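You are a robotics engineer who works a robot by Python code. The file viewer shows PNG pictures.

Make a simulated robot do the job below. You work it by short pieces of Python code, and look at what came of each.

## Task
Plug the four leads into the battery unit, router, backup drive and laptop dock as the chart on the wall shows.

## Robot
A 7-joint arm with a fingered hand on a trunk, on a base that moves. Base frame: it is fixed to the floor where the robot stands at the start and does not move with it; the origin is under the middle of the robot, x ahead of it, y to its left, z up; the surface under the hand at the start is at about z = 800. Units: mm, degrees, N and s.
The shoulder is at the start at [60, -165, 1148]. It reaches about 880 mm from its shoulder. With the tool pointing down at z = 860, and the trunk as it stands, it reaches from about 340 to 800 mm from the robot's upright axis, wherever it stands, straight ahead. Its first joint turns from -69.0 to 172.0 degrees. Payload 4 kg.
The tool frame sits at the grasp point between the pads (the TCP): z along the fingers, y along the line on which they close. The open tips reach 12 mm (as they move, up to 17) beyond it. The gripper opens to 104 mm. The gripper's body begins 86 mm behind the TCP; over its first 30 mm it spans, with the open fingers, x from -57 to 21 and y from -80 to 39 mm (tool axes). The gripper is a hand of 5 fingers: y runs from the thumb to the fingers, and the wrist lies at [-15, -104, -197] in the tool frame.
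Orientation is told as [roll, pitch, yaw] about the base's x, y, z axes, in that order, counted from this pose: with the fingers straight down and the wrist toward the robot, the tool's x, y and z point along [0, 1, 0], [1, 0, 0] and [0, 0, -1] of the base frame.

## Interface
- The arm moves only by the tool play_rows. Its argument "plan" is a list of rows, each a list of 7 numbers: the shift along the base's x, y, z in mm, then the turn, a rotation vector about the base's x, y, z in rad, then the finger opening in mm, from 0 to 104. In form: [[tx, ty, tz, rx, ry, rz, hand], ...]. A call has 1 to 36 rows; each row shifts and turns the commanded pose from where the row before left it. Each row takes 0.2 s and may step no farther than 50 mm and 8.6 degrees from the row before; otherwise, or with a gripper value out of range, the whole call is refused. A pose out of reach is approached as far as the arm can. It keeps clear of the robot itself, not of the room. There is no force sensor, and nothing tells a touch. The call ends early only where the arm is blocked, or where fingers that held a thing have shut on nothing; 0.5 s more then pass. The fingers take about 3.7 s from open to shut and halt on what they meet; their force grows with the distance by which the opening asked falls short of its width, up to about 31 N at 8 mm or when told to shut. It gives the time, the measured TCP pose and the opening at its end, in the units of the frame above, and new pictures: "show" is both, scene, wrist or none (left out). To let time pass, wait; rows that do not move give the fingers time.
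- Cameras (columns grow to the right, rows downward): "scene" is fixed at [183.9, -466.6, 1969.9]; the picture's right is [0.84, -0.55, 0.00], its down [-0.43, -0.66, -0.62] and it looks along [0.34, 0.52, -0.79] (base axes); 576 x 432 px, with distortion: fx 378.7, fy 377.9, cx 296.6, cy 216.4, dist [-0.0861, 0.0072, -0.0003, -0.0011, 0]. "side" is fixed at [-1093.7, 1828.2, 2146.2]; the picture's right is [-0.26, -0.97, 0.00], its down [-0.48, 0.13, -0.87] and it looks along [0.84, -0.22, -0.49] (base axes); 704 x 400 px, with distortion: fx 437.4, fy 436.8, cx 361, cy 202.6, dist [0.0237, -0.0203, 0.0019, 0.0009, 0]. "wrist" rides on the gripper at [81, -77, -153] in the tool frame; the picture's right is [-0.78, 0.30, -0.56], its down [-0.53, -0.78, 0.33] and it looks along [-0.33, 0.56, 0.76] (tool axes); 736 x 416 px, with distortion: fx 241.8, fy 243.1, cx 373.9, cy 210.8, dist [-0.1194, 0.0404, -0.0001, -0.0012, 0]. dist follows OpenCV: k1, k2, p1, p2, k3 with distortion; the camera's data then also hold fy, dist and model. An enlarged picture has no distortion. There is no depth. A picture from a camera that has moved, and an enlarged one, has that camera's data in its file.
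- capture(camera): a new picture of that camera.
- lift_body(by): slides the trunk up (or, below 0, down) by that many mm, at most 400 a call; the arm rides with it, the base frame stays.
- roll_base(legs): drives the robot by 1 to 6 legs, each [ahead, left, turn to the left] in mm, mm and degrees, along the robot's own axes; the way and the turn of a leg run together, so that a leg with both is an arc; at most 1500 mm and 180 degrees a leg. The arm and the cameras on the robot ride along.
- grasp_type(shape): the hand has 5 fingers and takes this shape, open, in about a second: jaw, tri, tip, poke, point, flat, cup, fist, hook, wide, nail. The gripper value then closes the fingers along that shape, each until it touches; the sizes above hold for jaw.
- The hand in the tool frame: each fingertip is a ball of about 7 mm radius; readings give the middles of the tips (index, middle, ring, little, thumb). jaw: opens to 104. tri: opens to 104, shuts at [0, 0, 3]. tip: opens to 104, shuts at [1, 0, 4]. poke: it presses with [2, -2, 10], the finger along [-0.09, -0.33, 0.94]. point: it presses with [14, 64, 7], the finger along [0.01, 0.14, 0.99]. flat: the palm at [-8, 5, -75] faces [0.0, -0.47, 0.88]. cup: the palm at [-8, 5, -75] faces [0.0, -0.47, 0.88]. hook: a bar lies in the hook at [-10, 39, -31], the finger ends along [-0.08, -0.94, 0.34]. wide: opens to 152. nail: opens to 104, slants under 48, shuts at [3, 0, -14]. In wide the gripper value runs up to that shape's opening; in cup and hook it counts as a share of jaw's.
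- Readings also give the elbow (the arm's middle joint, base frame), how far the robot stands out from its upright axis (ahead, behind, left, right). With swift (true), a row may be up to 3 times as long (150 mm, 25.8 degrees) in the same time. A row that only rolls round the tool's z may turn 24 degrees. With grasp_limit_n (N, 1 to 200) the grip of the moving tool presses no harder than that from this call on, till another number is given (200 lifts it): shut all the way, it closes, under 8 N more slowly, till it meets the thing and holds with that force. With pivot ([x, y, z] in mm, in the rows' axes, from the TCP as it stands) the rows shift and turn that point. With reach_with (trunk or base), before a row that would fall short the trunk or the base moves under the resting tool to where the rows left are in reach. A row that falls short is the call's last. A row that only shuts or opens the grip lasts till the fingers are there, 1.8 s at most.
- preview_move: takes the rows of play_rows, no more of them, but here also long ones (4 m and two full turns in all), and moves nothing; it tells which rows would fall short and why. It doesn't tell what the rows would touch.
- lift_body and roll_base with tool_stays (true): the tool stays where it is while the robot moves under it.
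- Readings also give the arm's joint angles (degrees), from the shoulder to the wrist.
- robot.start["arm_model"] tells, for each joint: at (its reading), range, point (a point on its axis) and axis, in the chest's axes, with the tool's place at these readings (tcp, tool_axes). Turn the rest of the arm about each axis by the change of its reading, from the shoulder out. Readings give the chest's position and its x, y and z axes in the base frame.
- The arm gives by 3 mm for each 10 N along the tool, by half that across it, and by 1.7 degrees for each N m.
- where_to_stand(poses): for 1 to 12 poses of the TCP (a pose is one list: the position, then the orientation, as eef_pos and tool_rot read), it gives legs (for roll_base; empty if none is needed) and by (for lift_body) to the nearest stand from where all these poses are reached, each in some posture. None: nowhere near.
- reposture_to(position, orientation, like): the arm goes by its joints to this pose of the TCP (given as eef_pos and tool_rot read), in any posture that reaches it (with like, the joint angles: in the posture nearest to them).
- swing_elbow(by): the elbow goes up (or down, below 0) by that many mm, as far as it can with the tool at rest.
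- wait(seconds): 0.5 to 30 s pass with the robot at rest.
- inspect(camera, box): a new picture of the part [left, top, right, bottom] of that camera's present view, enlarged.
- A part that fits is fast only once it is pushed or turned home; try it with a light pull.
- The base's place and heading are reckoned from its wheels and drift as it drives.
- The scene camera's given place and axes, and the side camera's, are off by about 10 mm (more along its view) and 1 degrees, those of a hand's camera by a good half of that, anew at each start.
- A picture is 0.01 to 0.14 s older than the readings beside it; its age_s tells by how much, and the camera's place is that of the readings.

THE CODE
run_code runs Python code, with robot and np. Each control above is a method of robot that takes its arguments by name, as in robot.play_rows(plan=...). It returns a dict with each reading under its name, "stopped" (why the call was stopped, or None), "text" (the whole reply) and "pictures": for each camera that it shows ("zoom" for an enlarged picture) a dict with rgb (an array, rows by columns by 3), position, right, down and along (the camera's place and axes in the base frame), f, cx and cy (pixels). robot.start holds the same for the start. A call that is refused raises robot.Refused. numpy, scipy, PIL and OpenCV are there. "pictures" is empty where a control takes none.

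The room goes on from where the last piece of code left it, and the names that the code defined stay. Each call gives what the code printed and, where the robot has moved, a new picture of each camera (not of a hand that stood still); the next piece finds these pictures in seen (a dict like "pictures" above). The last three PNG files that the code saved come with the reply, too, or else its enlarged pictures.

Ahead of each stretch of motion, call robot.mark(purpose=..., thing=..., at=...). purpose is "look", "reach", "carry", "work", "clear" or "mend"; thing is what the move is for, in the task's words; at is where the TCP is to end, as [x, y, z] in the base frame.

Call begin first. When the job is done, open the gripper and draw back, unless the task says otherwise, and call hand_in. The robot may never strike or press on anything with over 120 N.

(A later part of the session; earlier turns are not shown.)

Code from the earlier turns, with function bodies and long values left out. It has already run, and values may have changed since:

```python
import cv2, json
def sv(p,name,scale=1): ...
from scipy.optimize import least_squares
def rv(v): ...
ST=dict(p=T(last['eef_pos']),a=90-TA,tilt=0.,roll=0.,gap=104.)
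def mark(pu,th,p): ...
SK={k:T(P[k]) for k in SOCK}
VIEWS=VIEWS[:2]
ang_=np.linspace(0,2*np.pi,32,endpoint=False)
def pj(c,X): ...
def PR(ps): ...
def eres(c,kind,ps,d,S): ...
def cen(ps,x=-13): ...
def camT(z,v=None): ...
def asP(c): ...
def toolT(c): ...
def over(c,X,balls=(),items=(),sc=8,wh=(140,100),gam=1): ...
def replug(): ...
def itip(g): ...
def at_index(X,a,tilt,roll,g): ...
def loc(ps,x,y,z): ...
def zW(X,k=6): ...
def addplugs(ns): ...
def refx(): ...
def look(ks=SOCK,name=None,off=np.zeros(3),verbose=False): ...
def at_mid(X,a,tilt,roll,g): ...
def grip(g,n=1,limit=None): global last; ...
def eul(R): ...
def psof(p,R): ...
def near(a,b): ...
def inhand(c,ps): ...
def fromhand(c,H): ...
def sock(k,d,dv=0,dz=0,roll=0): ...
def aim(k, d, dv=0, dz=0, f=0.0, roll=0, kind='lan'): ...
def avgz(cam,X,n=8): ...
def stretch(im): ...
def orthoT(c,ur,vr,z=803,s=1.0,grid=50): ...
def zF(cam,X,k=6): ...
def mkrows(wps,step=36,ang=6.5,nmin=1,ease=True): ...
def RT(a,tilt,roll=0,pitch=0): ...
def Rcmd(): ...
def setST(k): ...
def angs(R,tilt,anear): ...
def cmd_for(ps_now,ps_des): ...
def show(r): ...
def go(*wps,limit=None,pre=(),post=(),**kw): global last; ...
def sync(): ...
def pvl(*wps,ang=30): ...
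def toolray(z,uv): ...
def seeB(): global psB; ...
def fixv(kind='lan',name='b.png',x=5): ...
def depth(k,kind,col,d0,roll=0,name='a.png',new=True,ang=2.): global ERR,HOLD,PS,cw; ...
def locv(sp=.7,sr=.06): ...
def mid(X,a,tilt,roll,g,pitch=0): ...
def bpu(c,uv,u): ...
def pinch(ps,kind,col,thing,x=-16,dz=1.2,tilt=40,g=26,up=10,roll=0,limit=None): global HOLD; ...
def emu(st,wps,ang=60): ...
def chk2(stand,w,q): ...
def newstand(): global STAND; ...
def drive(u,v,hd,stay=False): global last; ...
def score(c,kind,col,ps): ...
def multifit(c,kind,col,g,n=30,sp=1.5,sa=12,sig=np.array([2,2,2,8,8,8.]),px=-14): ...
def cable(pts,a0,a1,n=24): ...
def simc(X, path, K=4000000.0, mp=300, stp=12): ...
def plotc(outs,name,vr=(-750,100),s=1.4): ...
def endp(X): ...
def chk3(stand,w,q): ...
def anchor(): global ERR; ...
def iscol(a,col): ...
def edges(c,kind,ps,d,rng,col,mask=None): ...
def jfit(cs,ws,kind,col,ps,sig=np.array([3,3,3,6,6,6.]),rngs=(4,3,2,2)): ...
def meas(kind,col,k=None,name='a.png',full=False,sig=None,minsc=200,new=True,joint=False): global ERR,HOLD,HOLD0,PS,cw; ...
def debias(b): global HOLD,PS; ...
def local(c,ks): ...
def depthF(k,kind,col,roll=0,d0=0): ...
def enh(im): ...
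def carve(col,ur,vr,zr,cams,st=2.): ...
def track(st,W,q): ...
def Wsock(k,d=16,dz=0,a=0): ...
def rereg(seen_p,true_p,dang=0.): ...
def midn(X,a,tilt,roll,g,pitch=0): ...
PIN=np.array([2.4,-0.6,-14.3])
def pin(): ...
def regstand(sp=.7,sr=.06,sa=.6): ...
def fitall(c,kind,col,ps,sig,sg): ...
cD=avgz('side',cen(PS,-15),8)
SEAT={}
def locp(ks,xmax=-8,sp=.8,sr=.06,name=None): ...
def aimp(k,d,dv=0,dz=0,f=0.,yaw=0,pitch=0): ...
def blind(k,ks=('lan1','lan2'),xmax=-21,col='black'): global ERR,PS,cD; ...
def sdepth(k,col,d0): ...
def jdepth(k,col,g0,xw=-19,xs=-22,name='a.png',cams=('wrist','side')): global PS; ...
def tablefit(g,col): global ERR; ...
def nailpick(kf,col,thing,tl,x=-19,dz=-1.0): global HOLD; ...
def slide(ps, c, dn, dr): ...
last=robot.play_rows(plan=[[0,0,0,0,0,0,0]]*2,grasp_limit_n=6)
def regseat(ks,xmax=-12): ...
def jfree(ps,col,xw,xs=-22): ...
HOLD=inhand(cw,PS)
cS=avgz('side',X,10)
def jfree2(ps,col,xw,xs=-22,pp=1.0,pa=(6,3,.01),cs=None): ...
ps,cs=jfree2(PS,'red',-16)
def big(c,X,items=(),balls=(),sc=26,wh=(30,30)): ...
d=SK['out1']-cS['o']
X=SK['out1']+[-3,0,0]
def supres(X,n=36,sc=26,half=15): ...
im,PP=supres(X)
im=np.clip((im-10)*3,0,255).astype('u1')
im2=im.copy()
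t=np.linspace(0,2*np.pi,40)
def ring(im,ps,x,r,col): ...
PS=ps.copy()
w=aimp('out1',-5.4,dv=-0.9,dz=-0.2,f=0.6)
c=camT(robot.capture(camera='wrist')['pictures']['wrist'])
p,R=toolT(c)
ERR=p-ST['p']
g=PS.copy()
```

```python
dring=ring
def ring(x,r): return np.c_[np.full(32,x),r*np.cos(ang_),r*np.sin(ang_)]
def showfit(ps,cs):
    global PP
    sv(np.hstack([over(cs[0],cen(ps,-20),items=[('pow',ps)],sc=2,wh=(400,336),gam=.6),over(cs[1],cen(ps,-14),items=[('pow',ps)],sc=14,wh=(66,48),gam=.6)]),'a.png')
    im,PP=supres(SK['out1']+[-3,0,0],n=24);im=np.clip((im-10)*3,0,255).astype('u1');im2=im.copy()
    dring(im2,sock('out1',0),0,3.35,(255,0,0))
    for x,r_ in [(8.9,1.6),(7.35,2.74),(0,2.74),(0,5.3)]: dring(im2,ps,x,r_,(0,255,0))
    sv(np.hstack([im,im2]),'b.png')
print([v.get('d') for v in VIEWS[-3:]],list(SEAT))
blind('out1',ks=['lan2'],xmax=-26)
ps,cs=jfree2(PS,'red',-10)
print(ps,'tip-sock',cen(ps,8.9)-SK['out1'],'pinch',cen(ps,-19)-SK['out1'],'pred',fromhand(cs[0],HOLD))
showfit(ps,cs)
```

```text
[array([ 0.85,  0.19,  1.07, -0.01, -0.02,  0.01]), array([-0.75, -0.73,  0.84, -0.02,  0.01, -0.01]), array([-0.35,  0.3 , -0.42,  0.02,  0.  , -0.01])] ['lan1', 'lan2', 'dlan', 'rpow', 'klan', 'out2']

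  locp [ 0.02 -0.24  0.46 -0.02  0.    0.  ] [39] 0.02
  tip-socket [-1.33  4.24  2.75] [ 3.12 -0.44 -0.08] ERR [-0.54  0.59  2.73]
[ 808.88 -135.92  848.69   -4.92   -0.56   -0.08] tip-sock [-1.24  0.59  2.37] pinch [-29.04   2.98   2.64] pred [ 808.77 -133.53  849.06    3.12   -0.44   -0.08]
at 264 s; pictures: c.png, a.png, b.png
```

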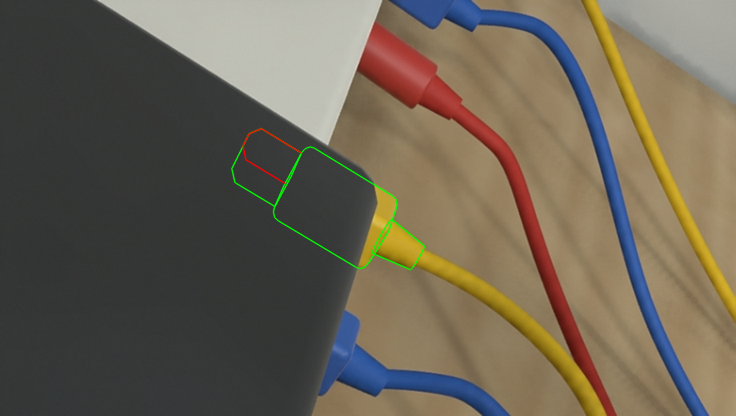

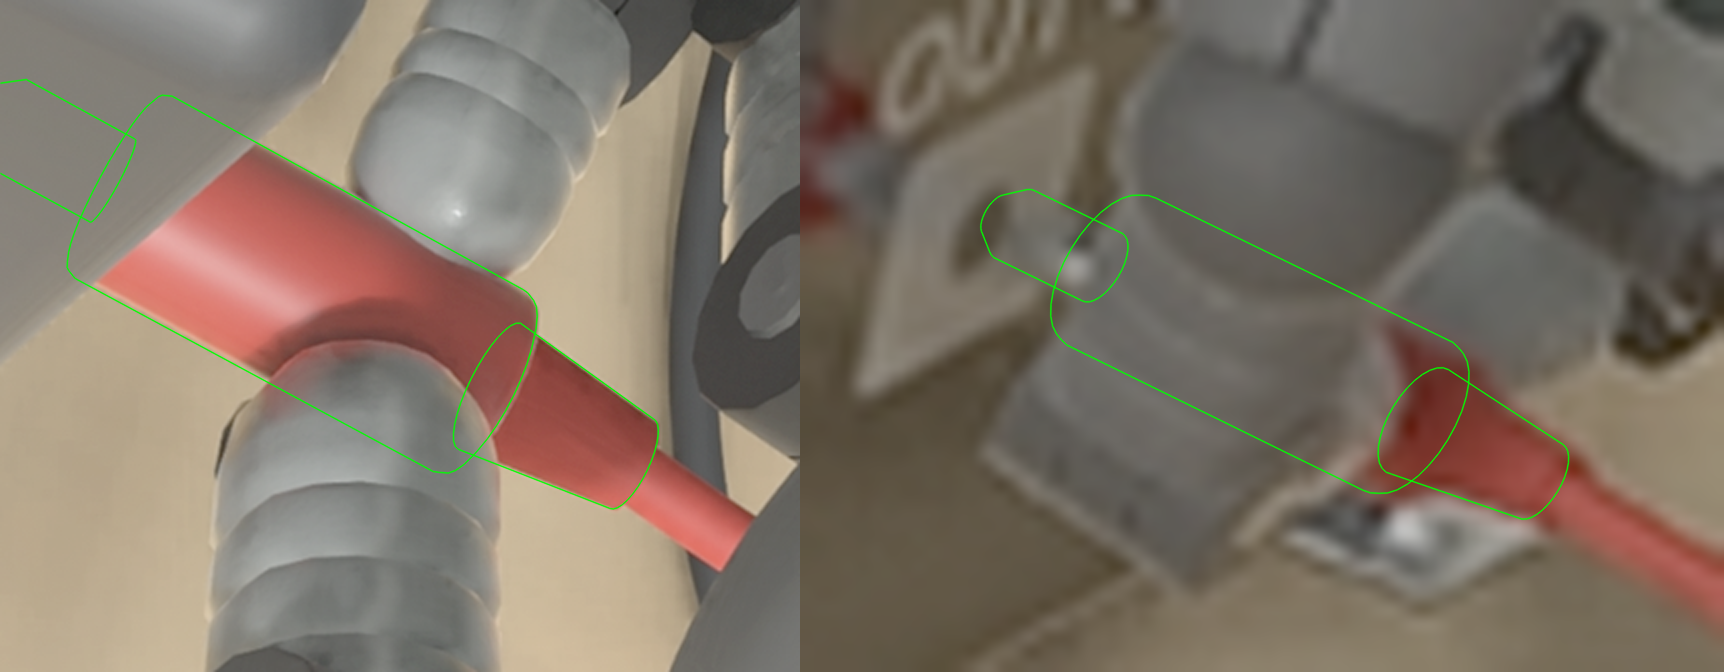

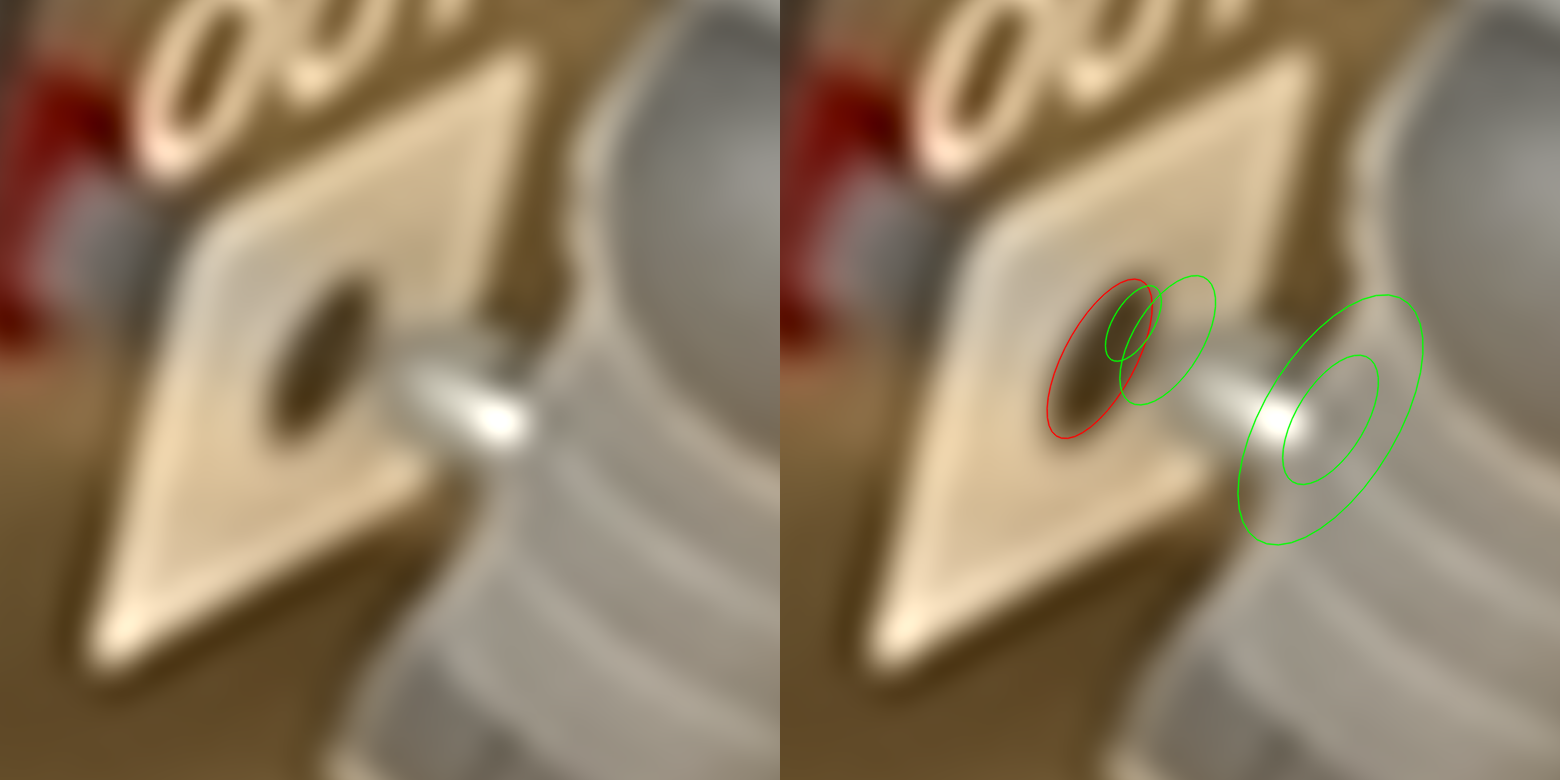

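```python
print({k:(v[0],v[1],v[2].round(1)) for k,v in SEAT.items()})
ims=[]
for k in ('out2','rpow'):
    c=avgz('wrist',cen(SEAT[k][2],-25),3);ims.append(over(c,cen(SEAT[k][2],-25),items=[(SEAT[k][0],SEAT[k][2])],sc=2,wh=(400,380),gam=.6))
sv(np.hstack(ims),'c.png')
ps,cs=jfree2(ps,'red',-8,xs=-25,pp=4,pa=(6,5,.01))
print(ps,'tip-sock',cen(ps,8.9)-SK['out1'],'pinch',cen(ps,-19)-SK['out1'],inhand(cs[0],ps))
showfit(ps,cs)
```

```text
{'lan1': ('lan', 'blue', array([ 819.2, -323.3,  846.3,   -1.7,   -1. ,   89.7])), 'lan2': ('lan', 'yellow', array([ 819.1, -375.6,  846.4,   -1. ,   -1.2,   90.4])), 'dlan': ('lan', 'blue', array([ 819.4, -514.3,  846.3,   -2.1,   -1.9,   89.8])), 'rpow': ('pok', 'black', array([ 818.9, -266.9,  846.3,   -6.7,   -1.1,    0.1])), 'klan': ('lan', 'yellow', array([ 819.3, -603.6,  846.3,   -2.3,   -1.4,   89.5])), 'out2': ('pok', 'black', array([ 819. , -189.2,  846.3,   -4.5,   -3.6,   -0.1]))}
[ 807.98 -137.48  845.73   -6.47   -3.05   -0.08] tip-sock [-2.17 -1.2  -0.99] pinch [-29.85   1.94   0.5 ] (array([20.56, -0.03, -6.  ]), array([[ 0.96,  0.08,  0.26],
       [ 0.09, -1.  ,  0.  ],
       [ 0.26,  0.02, -0.97]]))
at 264 s; pictures: c.png, a.png, b.png
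```

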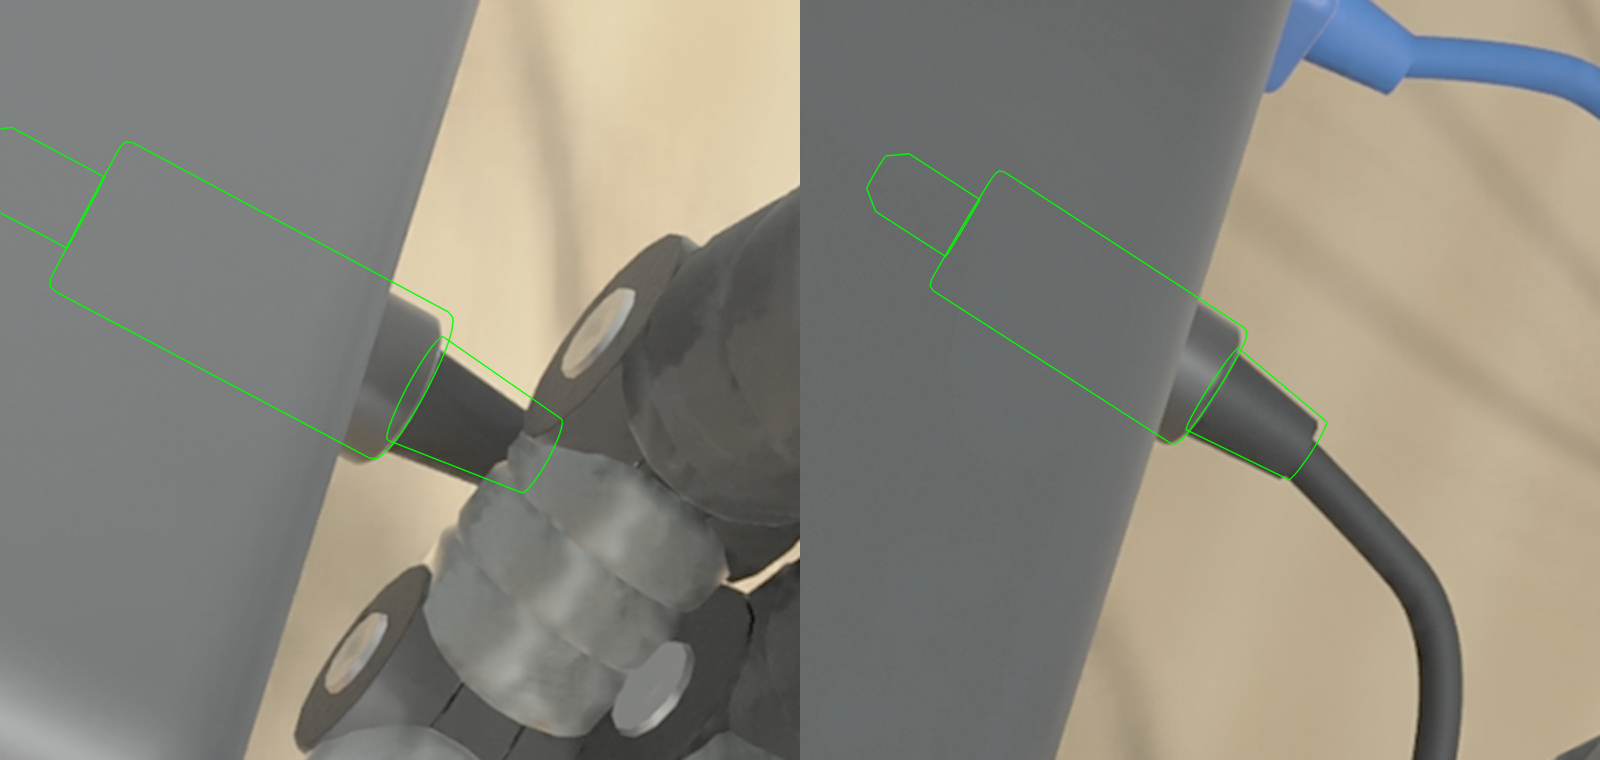

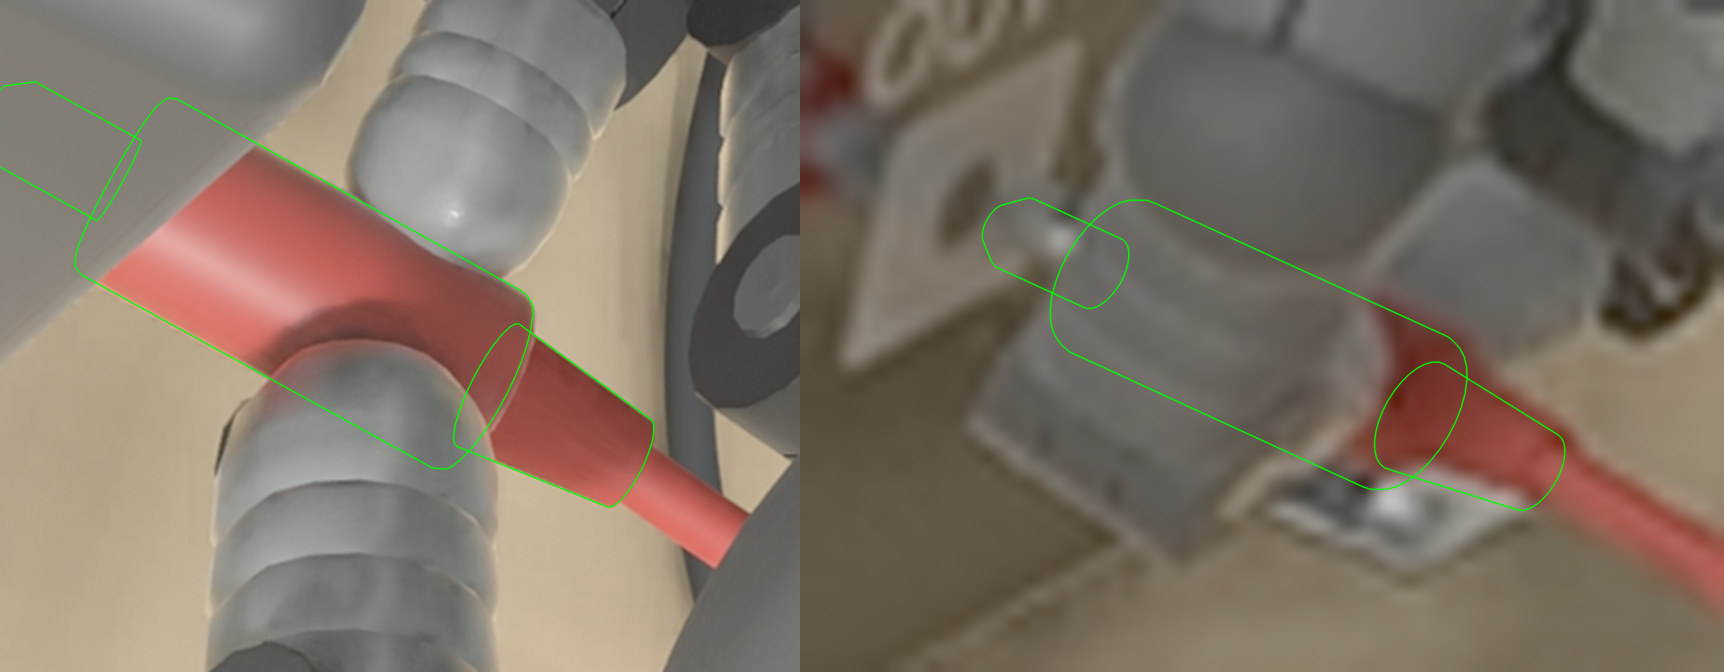

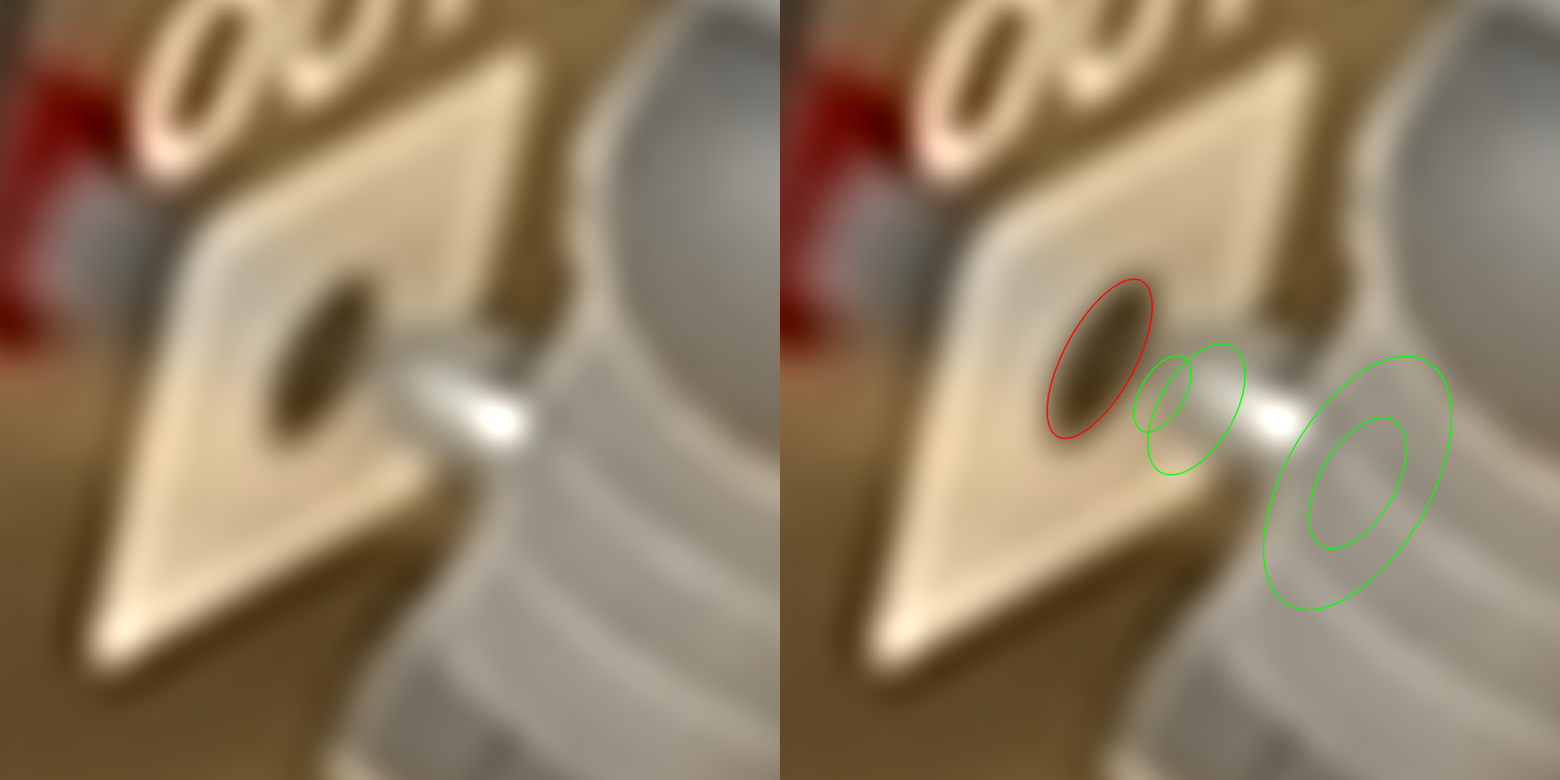

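```python
def loc2(ks=('out2','rpow','lan1','lan2'),xm={'out2':-22,'rpow':-23,'lan1':-27,'lan2':-27},xe={'out2':-32.5}):
    v=VIEWS[-1];v['d']=np.zeros(6);cs=[avgz('wrist',cen(SEAT[k][2],-25),2) for k in ks];d=np.zeros(6)
    sh=lambda c,d:dict(c,o=c['o']+d[:3],R=rv(np.radians(d[3:]))@c['R'])
    for rng in (12,8,5,3,2,2):
        Ss=[]
        for k,c in zip(ks,cs):
            kind,col,q=SEAT[k];c2=sh(c,d);a_,b_=pj(c2,cen(q,xm[k])),pj(c2,cen(q,xe.get(k,-45)));e=(a_-b_)/np.linalg.norm(a_-b_)
            Ss.append(edges(c2,kind,q,None,rng,col,mask=lambda x:((x-a_)@e>0)|((x-b_)@e<0)))
        rob=lambda e:np.sign(e)*np.sqrt(np.log1p((e/(rng/4))**2))*(rng/4)/2.5
        s=least_squares(lambda d:np.concatenate([rob(eres(sh(c,d),SEAT[k][0],SEAT[k][2],None,S)) for k,c,S in zip(ks,cs,Ss) if len(S)]+[d[:3]/.8,d[3:]/.06]),d,x_scale='jac');d=s.x
    v['d']=d;print('  loc2',d,[len(S) for S in Ss],round(2.5*np.median(abs(s.fun)),2))
    sv(np.hstack([over(sh(c,d),cen(SEAT[k][2],-28),items=[(SEAT[k][0],SEAT[k][2])],sc=2,wh=(200,200),gam=.6) for k,c in zip(ks,cs)]),'c.png')
loc2()
def jfree3(ps,col,xw,nose=None,xs=-25,pp=4.,pa=(6,4,.01)):
    cs=[avgz('wrist',cen(ps,-20),4),avgz('side',cen(ps,-20),12)];p0=ps.copy()
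    def nres(x):
        if nose is None: return np.zeros(0)
        tp=PP(cen(x,8.9))[0];b=PP(cen(x,0))[0];e=(b-tp)/np.linalg.norm(b-tp);n=np.array([-e[1],e[0]])
        return np.array([(np.array(nose[0])-tp)@e/26/.3,(np.array(nose[0])-tp)@n/26/.1,(np.array(nose[1])-tp)@n/26/.1])
    for rw,rs in [(14,3),(9,2),(5,2),(3,2),(2,2),(2,2)]:
        Ss=[]
        for c,m,rng in zip(cs,(xw,xs),(rw,rs)):
            a_,b_=pj(c,cen(ps,m)),pj(c,cen(ps,-40));e=(a_-b_)/np.linalg.norm(a_-b_);Ss.append(edges(c,'pow',ps,None,rng,col,mask=lambda y:(y-a_)@e>0))
        rob=lambda e,rng:np.sign(e)*np.sqrt(np.log1p((e/(rng/3))**2))*(rng/3)/.7
        ps=least_squares(lambda x:np.concatenate([w*rob(eres(c,'pow',x,None,S),r_) for c,S,w,r_ in zip(cs,Ss,(.3,1.),(rw,rs)) if len(S)]+[nres(x),(cen(x,-19)-cen(p0,-19))/pp,(x[3:]-p0[3:])/np.array(pa)]),ps).x
    print([len(S) for S in Ss],nres(ps));return ps,cs
ps,cs=jfree3(ps,'red',-8,nose=[(392,362),(495,405)])
print(ps,'tip-sock',cen(ps,8.9)-SK['out1'],'pinch',cen(ps,-19)-SK['out1'],inhand(cs[0],ps))
H=inhand(cs[0],ps);print('tips in plug',(np.array(last['fingertips'][0])-H[0])@H[1],(np.array(last['fingertips'][4])-H[0])@H[1],'ERR',toolT(cs[0])[0]-ST['p'])
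showfit(ps,cs)
```

```text
loc2 [-0.55 -1.6   0.02  0.01  0.01  0.01] [49, 64, 40, 33] 0.22
[133, 7] [-0.42  1.05 -1.1 ]
[ 807.86 -137.9   846.87   -5.51   -1.49   -0.08] tip-sock [-2.27 -1.47  0.4 ] pinch [-30.03   1.21   1.13] (array([21.31, -0.9 , -7.5 ]), array([[ 0.97,  0.07,  0.23],
       [ 0.07, -1.  , -0.  ],
       [ 0.23,  0.02, -0.97]]))
tips in plug [-16.86  -9.81   1.01] [-19.87  10.83   3.22] ERR [-1.11 -0.68  2.26]
at 264 s; pictures: c.png, a.png, b.png
```

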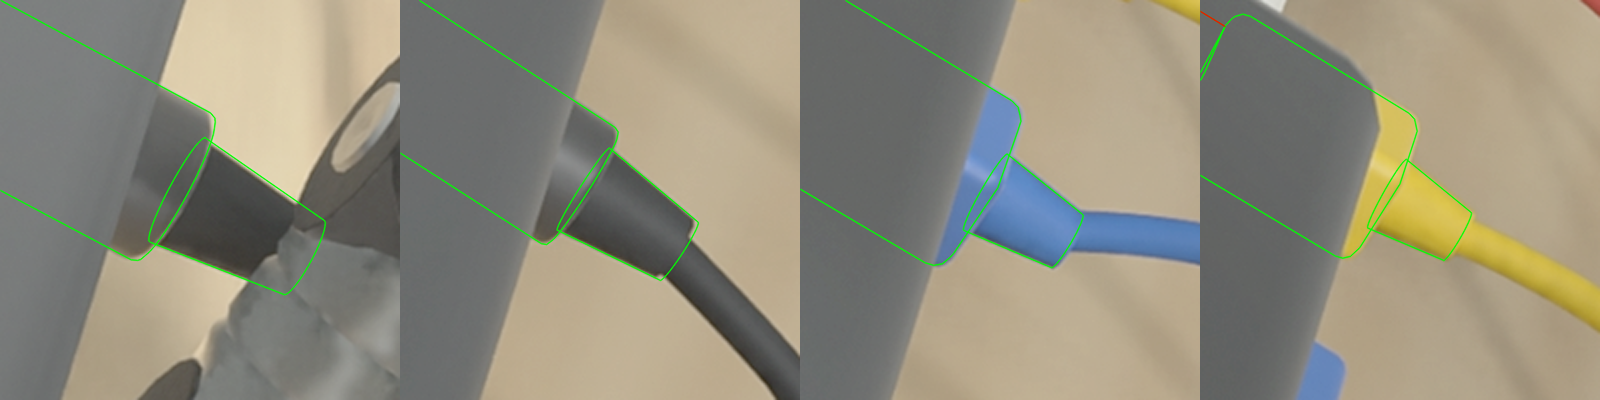

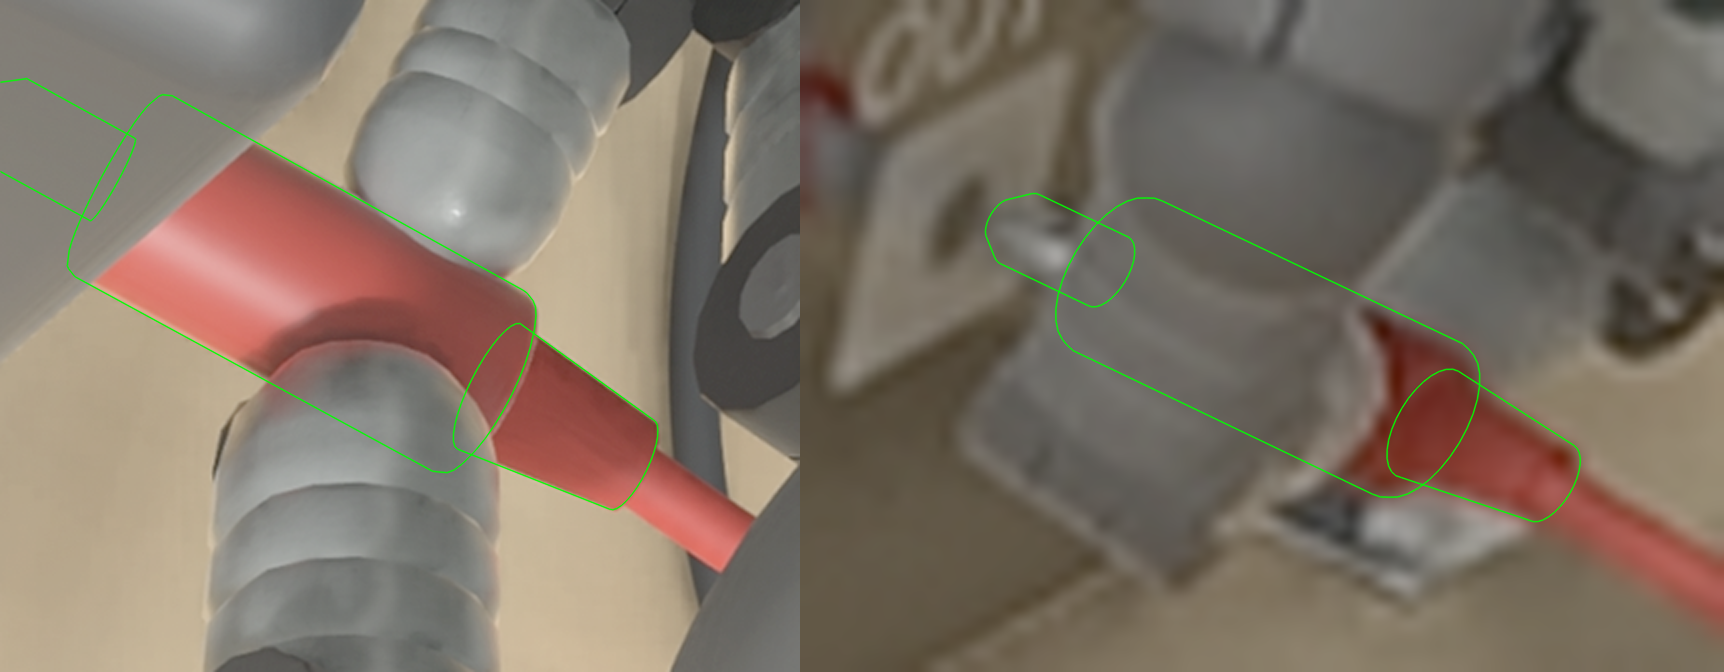

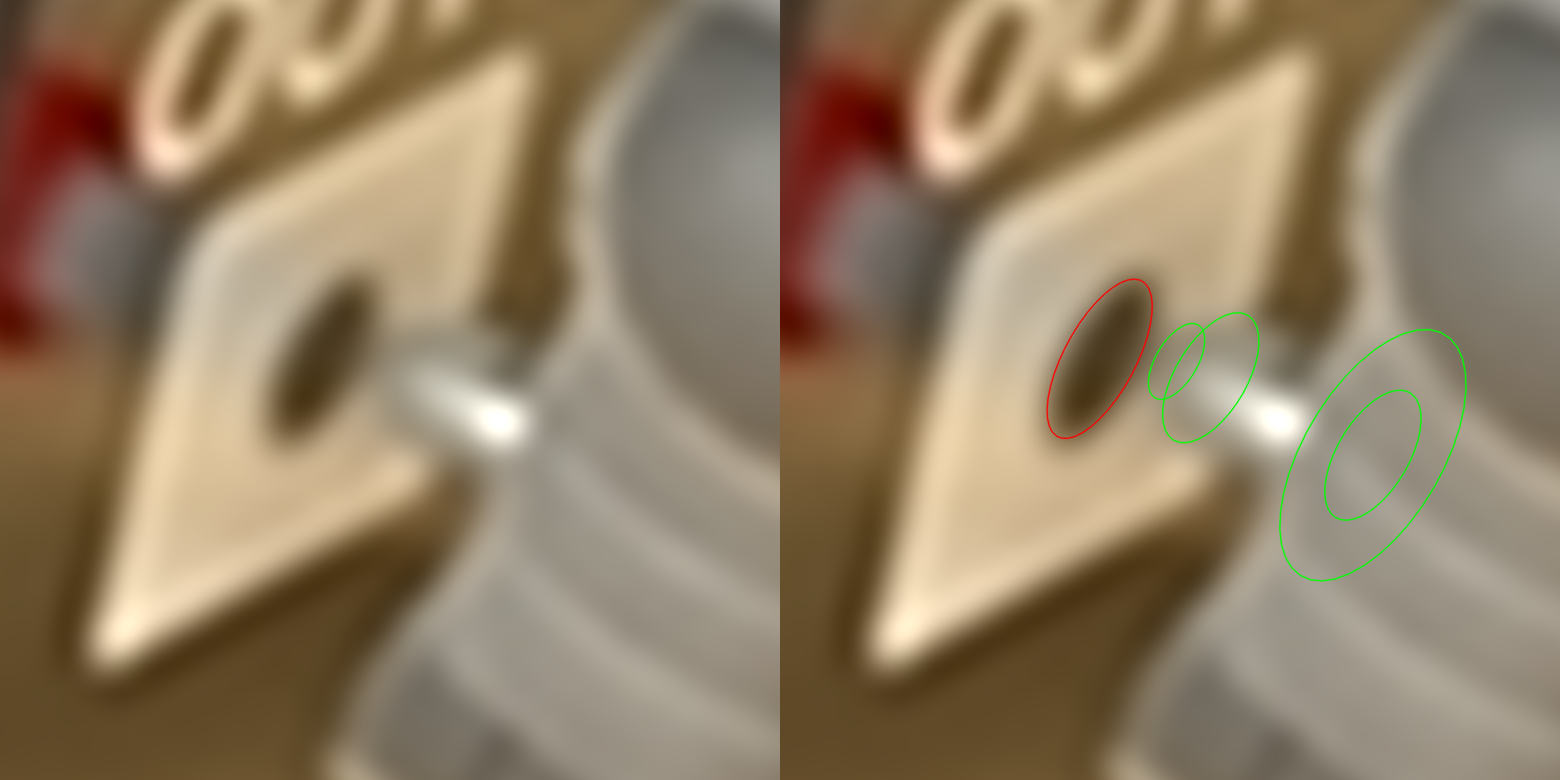

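```python
PS=ps.copy();HOLD=inhand(cs[0],PS);ERR=toolT(cs[0])[0]-ST['p']
w1=aimp('out1',-1.5,dv=0.2,dz=0.1,f=0.9);w2=aimp('out1',2.8,dv=0.2,dz=0.1,f=0.9)
print(w1,w2);pvl(w1,w2)
mark('work','red lead plug into battery OUT 1',w2['p'])
go(w1,w2,step=2,ang=3,limit=10)
def meas(nose=None,xw=-14):
    global ps,cs,ERR
    VIEWS.append(look(ks=[]));loc2()
    c=camT(robot.capture(camera='wrist')['pictures']['wrist']);g=fromhand(c,HOLD);print('pred',g,cen(g,8.9)-SK['out1'])
    ps,cs=jfree3(g,'red',xw,nose=nose,pp=.7,pa=(6,2,.01));ERR=toolT(cs[0])[0]-ST['p']
    print(ps,'tip-sock',cen(ps,8.9)-SK['out1'],'pinch',cen(ps,-19)-SK['out1'])
    H=inhand(cs[0],ps);print('tips in plug',(np.array(last['fingertips'][0])-H[0])@H[1],(np.array(last['fingertips'][4])-H[0])@H[1],'ERR',ERR)
    showfit(ps,cs)
meas()
```

```text
{'p': array([ 790.73, -138.38,  831.97]), 'a': np.float64(3.4589163183241567), 'pitch': np.float64(0.04850271831910444), 'roll': np.float64(-0.2139410835048422), 'tilt': np.float64(13.0)} {'p': array([ 795.03, -138.38,  831.97]), 'a': np.float64(3.4589163183241567), 'pitch': np.float64(0.04850271831910444), 'roll': np.float64(-0.2139410835048422), 'tilt': np.float64(13.0)}
2 every row is in reach

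t 265.4 stop None | tcpT [ 791.9  -138.23  830.4 ] err [-3.13  0.14 -1.57] rerr [-0.19  0.14 -0.43] gap 4.5 
  q [29.7, 23.5, -4.9, 76.9, -17.2, -105.9, 105.1] elbow [ 440. -161.  953.] chest z 1213.3 tips [4.6, 8.1, -13.1] [2.9, -11.7, -15.0]

  loc2 [ 0.15 -0.45  0.66 -0.02  0.    0.02] [8, 63, 39, 35] 0.25
pred [ 811.32 -138.72  844.16   -0.97   -0.26   -0.32] [ 1.23 -1.59 -2.12]
[86, 6] []
[ 810.74 -135.96  844.03    7.59    0.11   -0.32] tip-sock [ 0.57  2.5  -2.19] pinch [-27.08  -1.18  -2.24]
tips in plug [-17.98 -10.4    1.86] [-18.49   9.5    3.34] ERR [-2.72 -2.32  0.11]
at 265 s; pictures: scene, wrist, side, c.png, a.png, b.png
```

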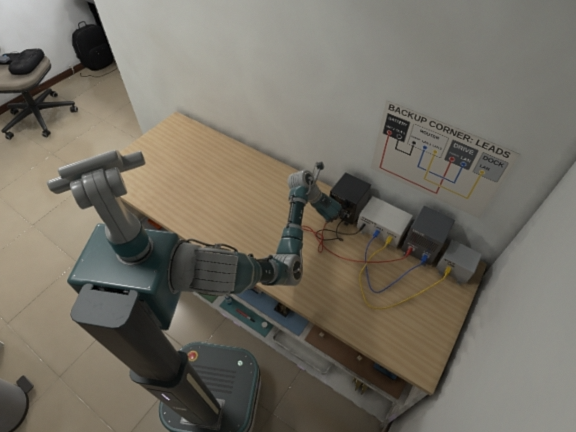

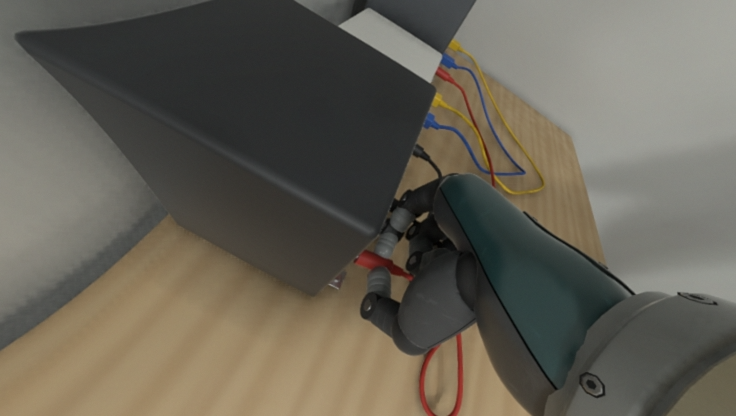

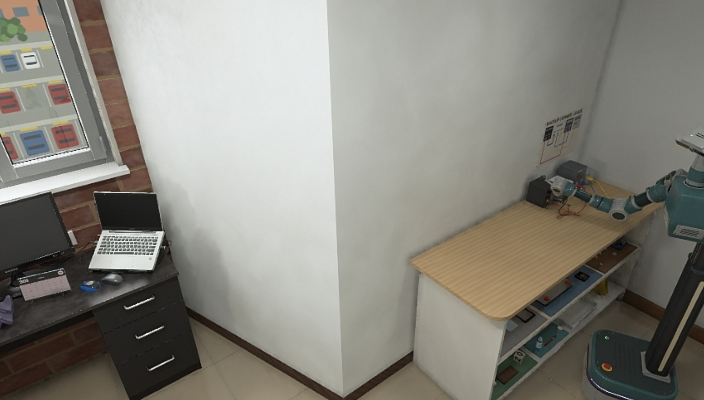

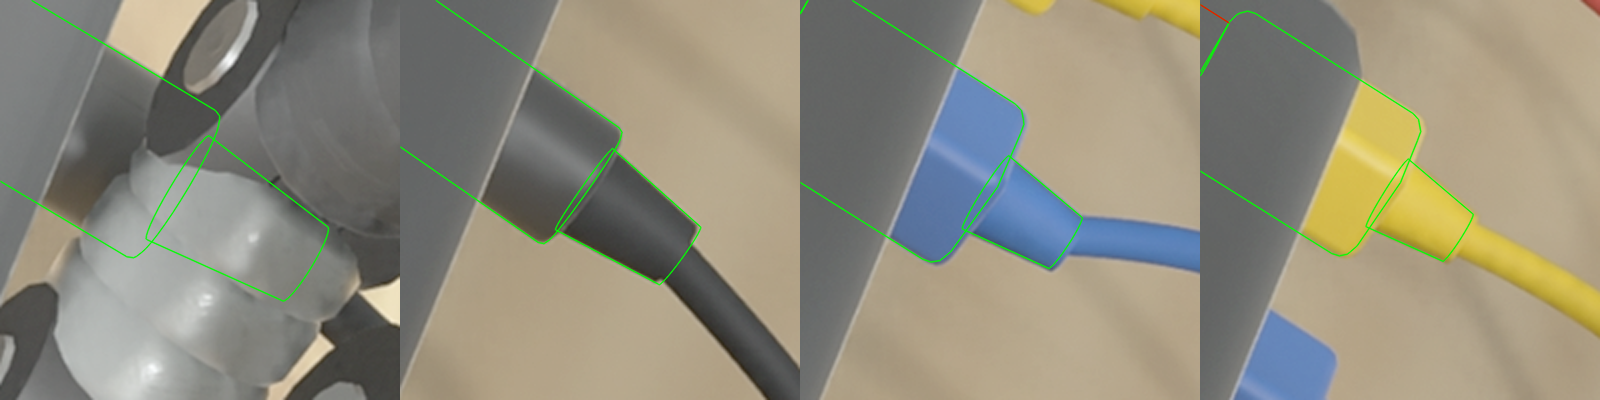

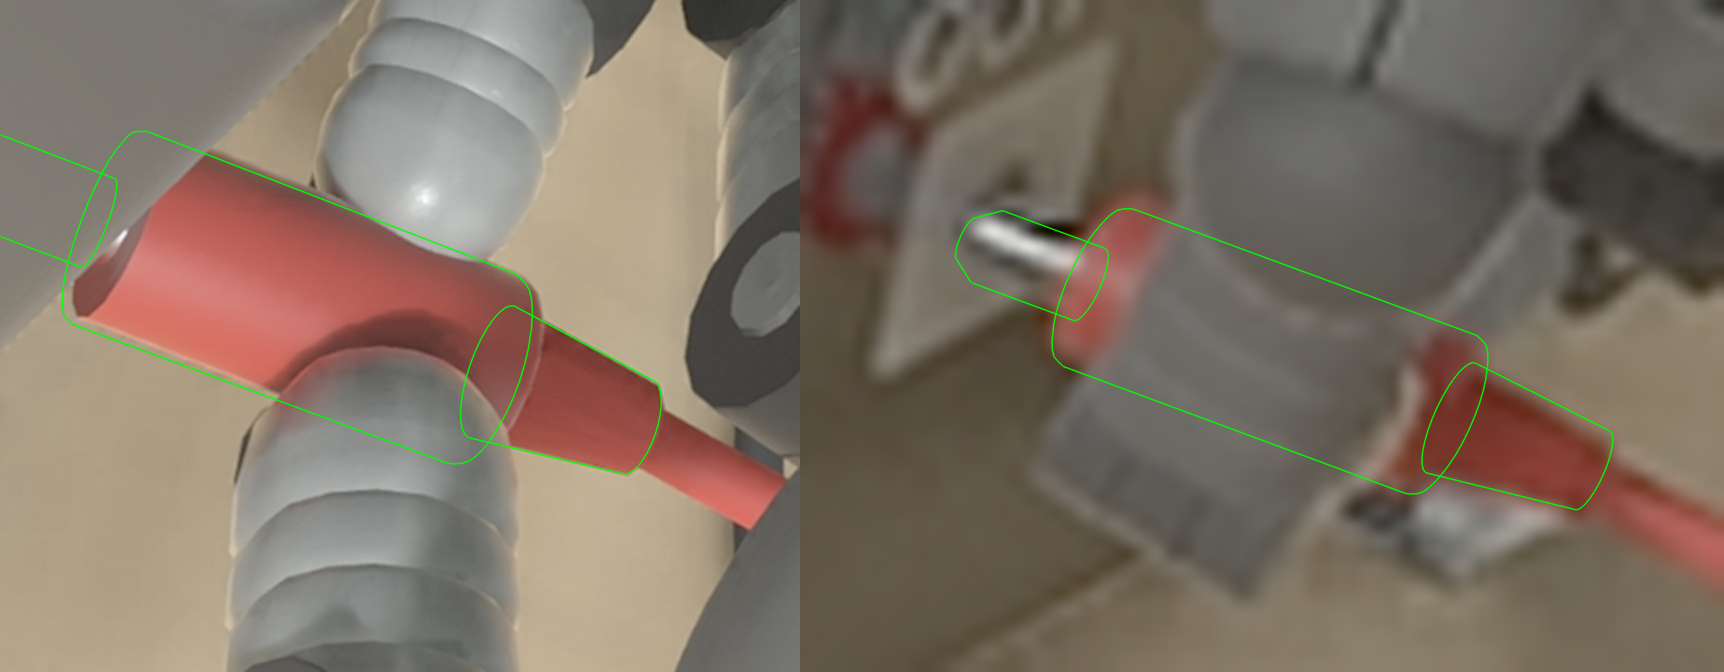

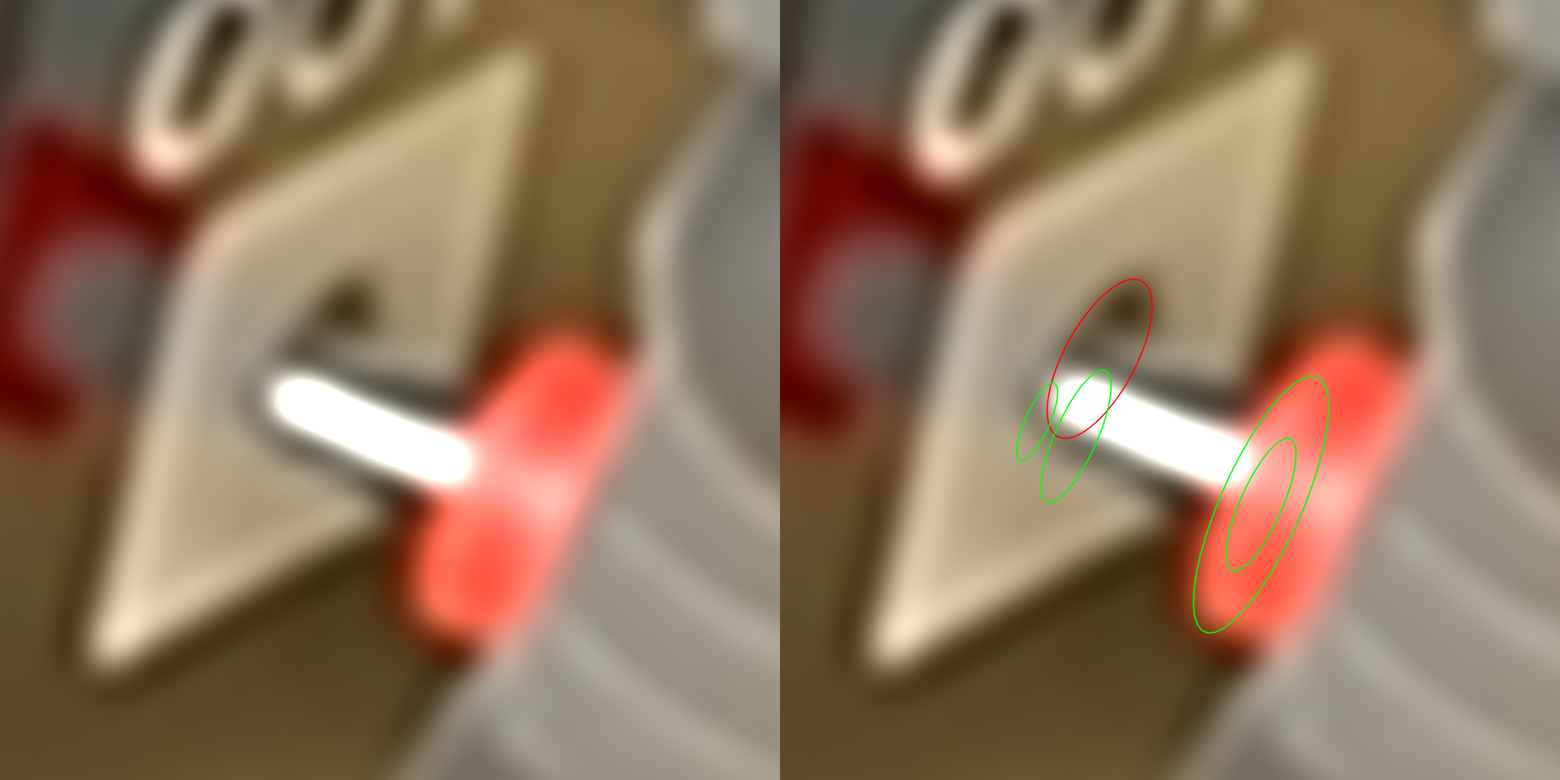

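```python
ps,cs=jfree3(ps,'red',-3,nose=[(262,385),(450,458)],pp=3,pa=(8,5,.01))
print(ps,'tip-sock',cen(ps,8.9)-SK['out1'],'pinch',cen(ps,-19)-SK['out1'])
H=inhand(cs[0],ps);print('tips in plug',(np.array(last['fingertips'][0])-H[0])@H[1],(np.array(last['fingertips'][4])-H[0])@H[1],'ERR',ERR)
showfit(ps,cs)
sv(over(avgz('side',cen(ps,-60),4),cen(ps,-90),sc=4,wh=(330,240),gam=.7),'c.png')
```

```text
[150, 7] [-0.52  0.61 -0.77]
[ 810.68 -135.88  845.35    7.77    2.57   -0.32] tip-sock [ 0.51  2.6  -0.49] pinch [-27.11  -1.16  -1.74]
tips in plug [-17.93 -10.42   1.31] [-18.32   9.48   2.81] ERR [-2.72 -2.32  0.11]
at 265 s; pictures: a.png, b.png, c.png
```

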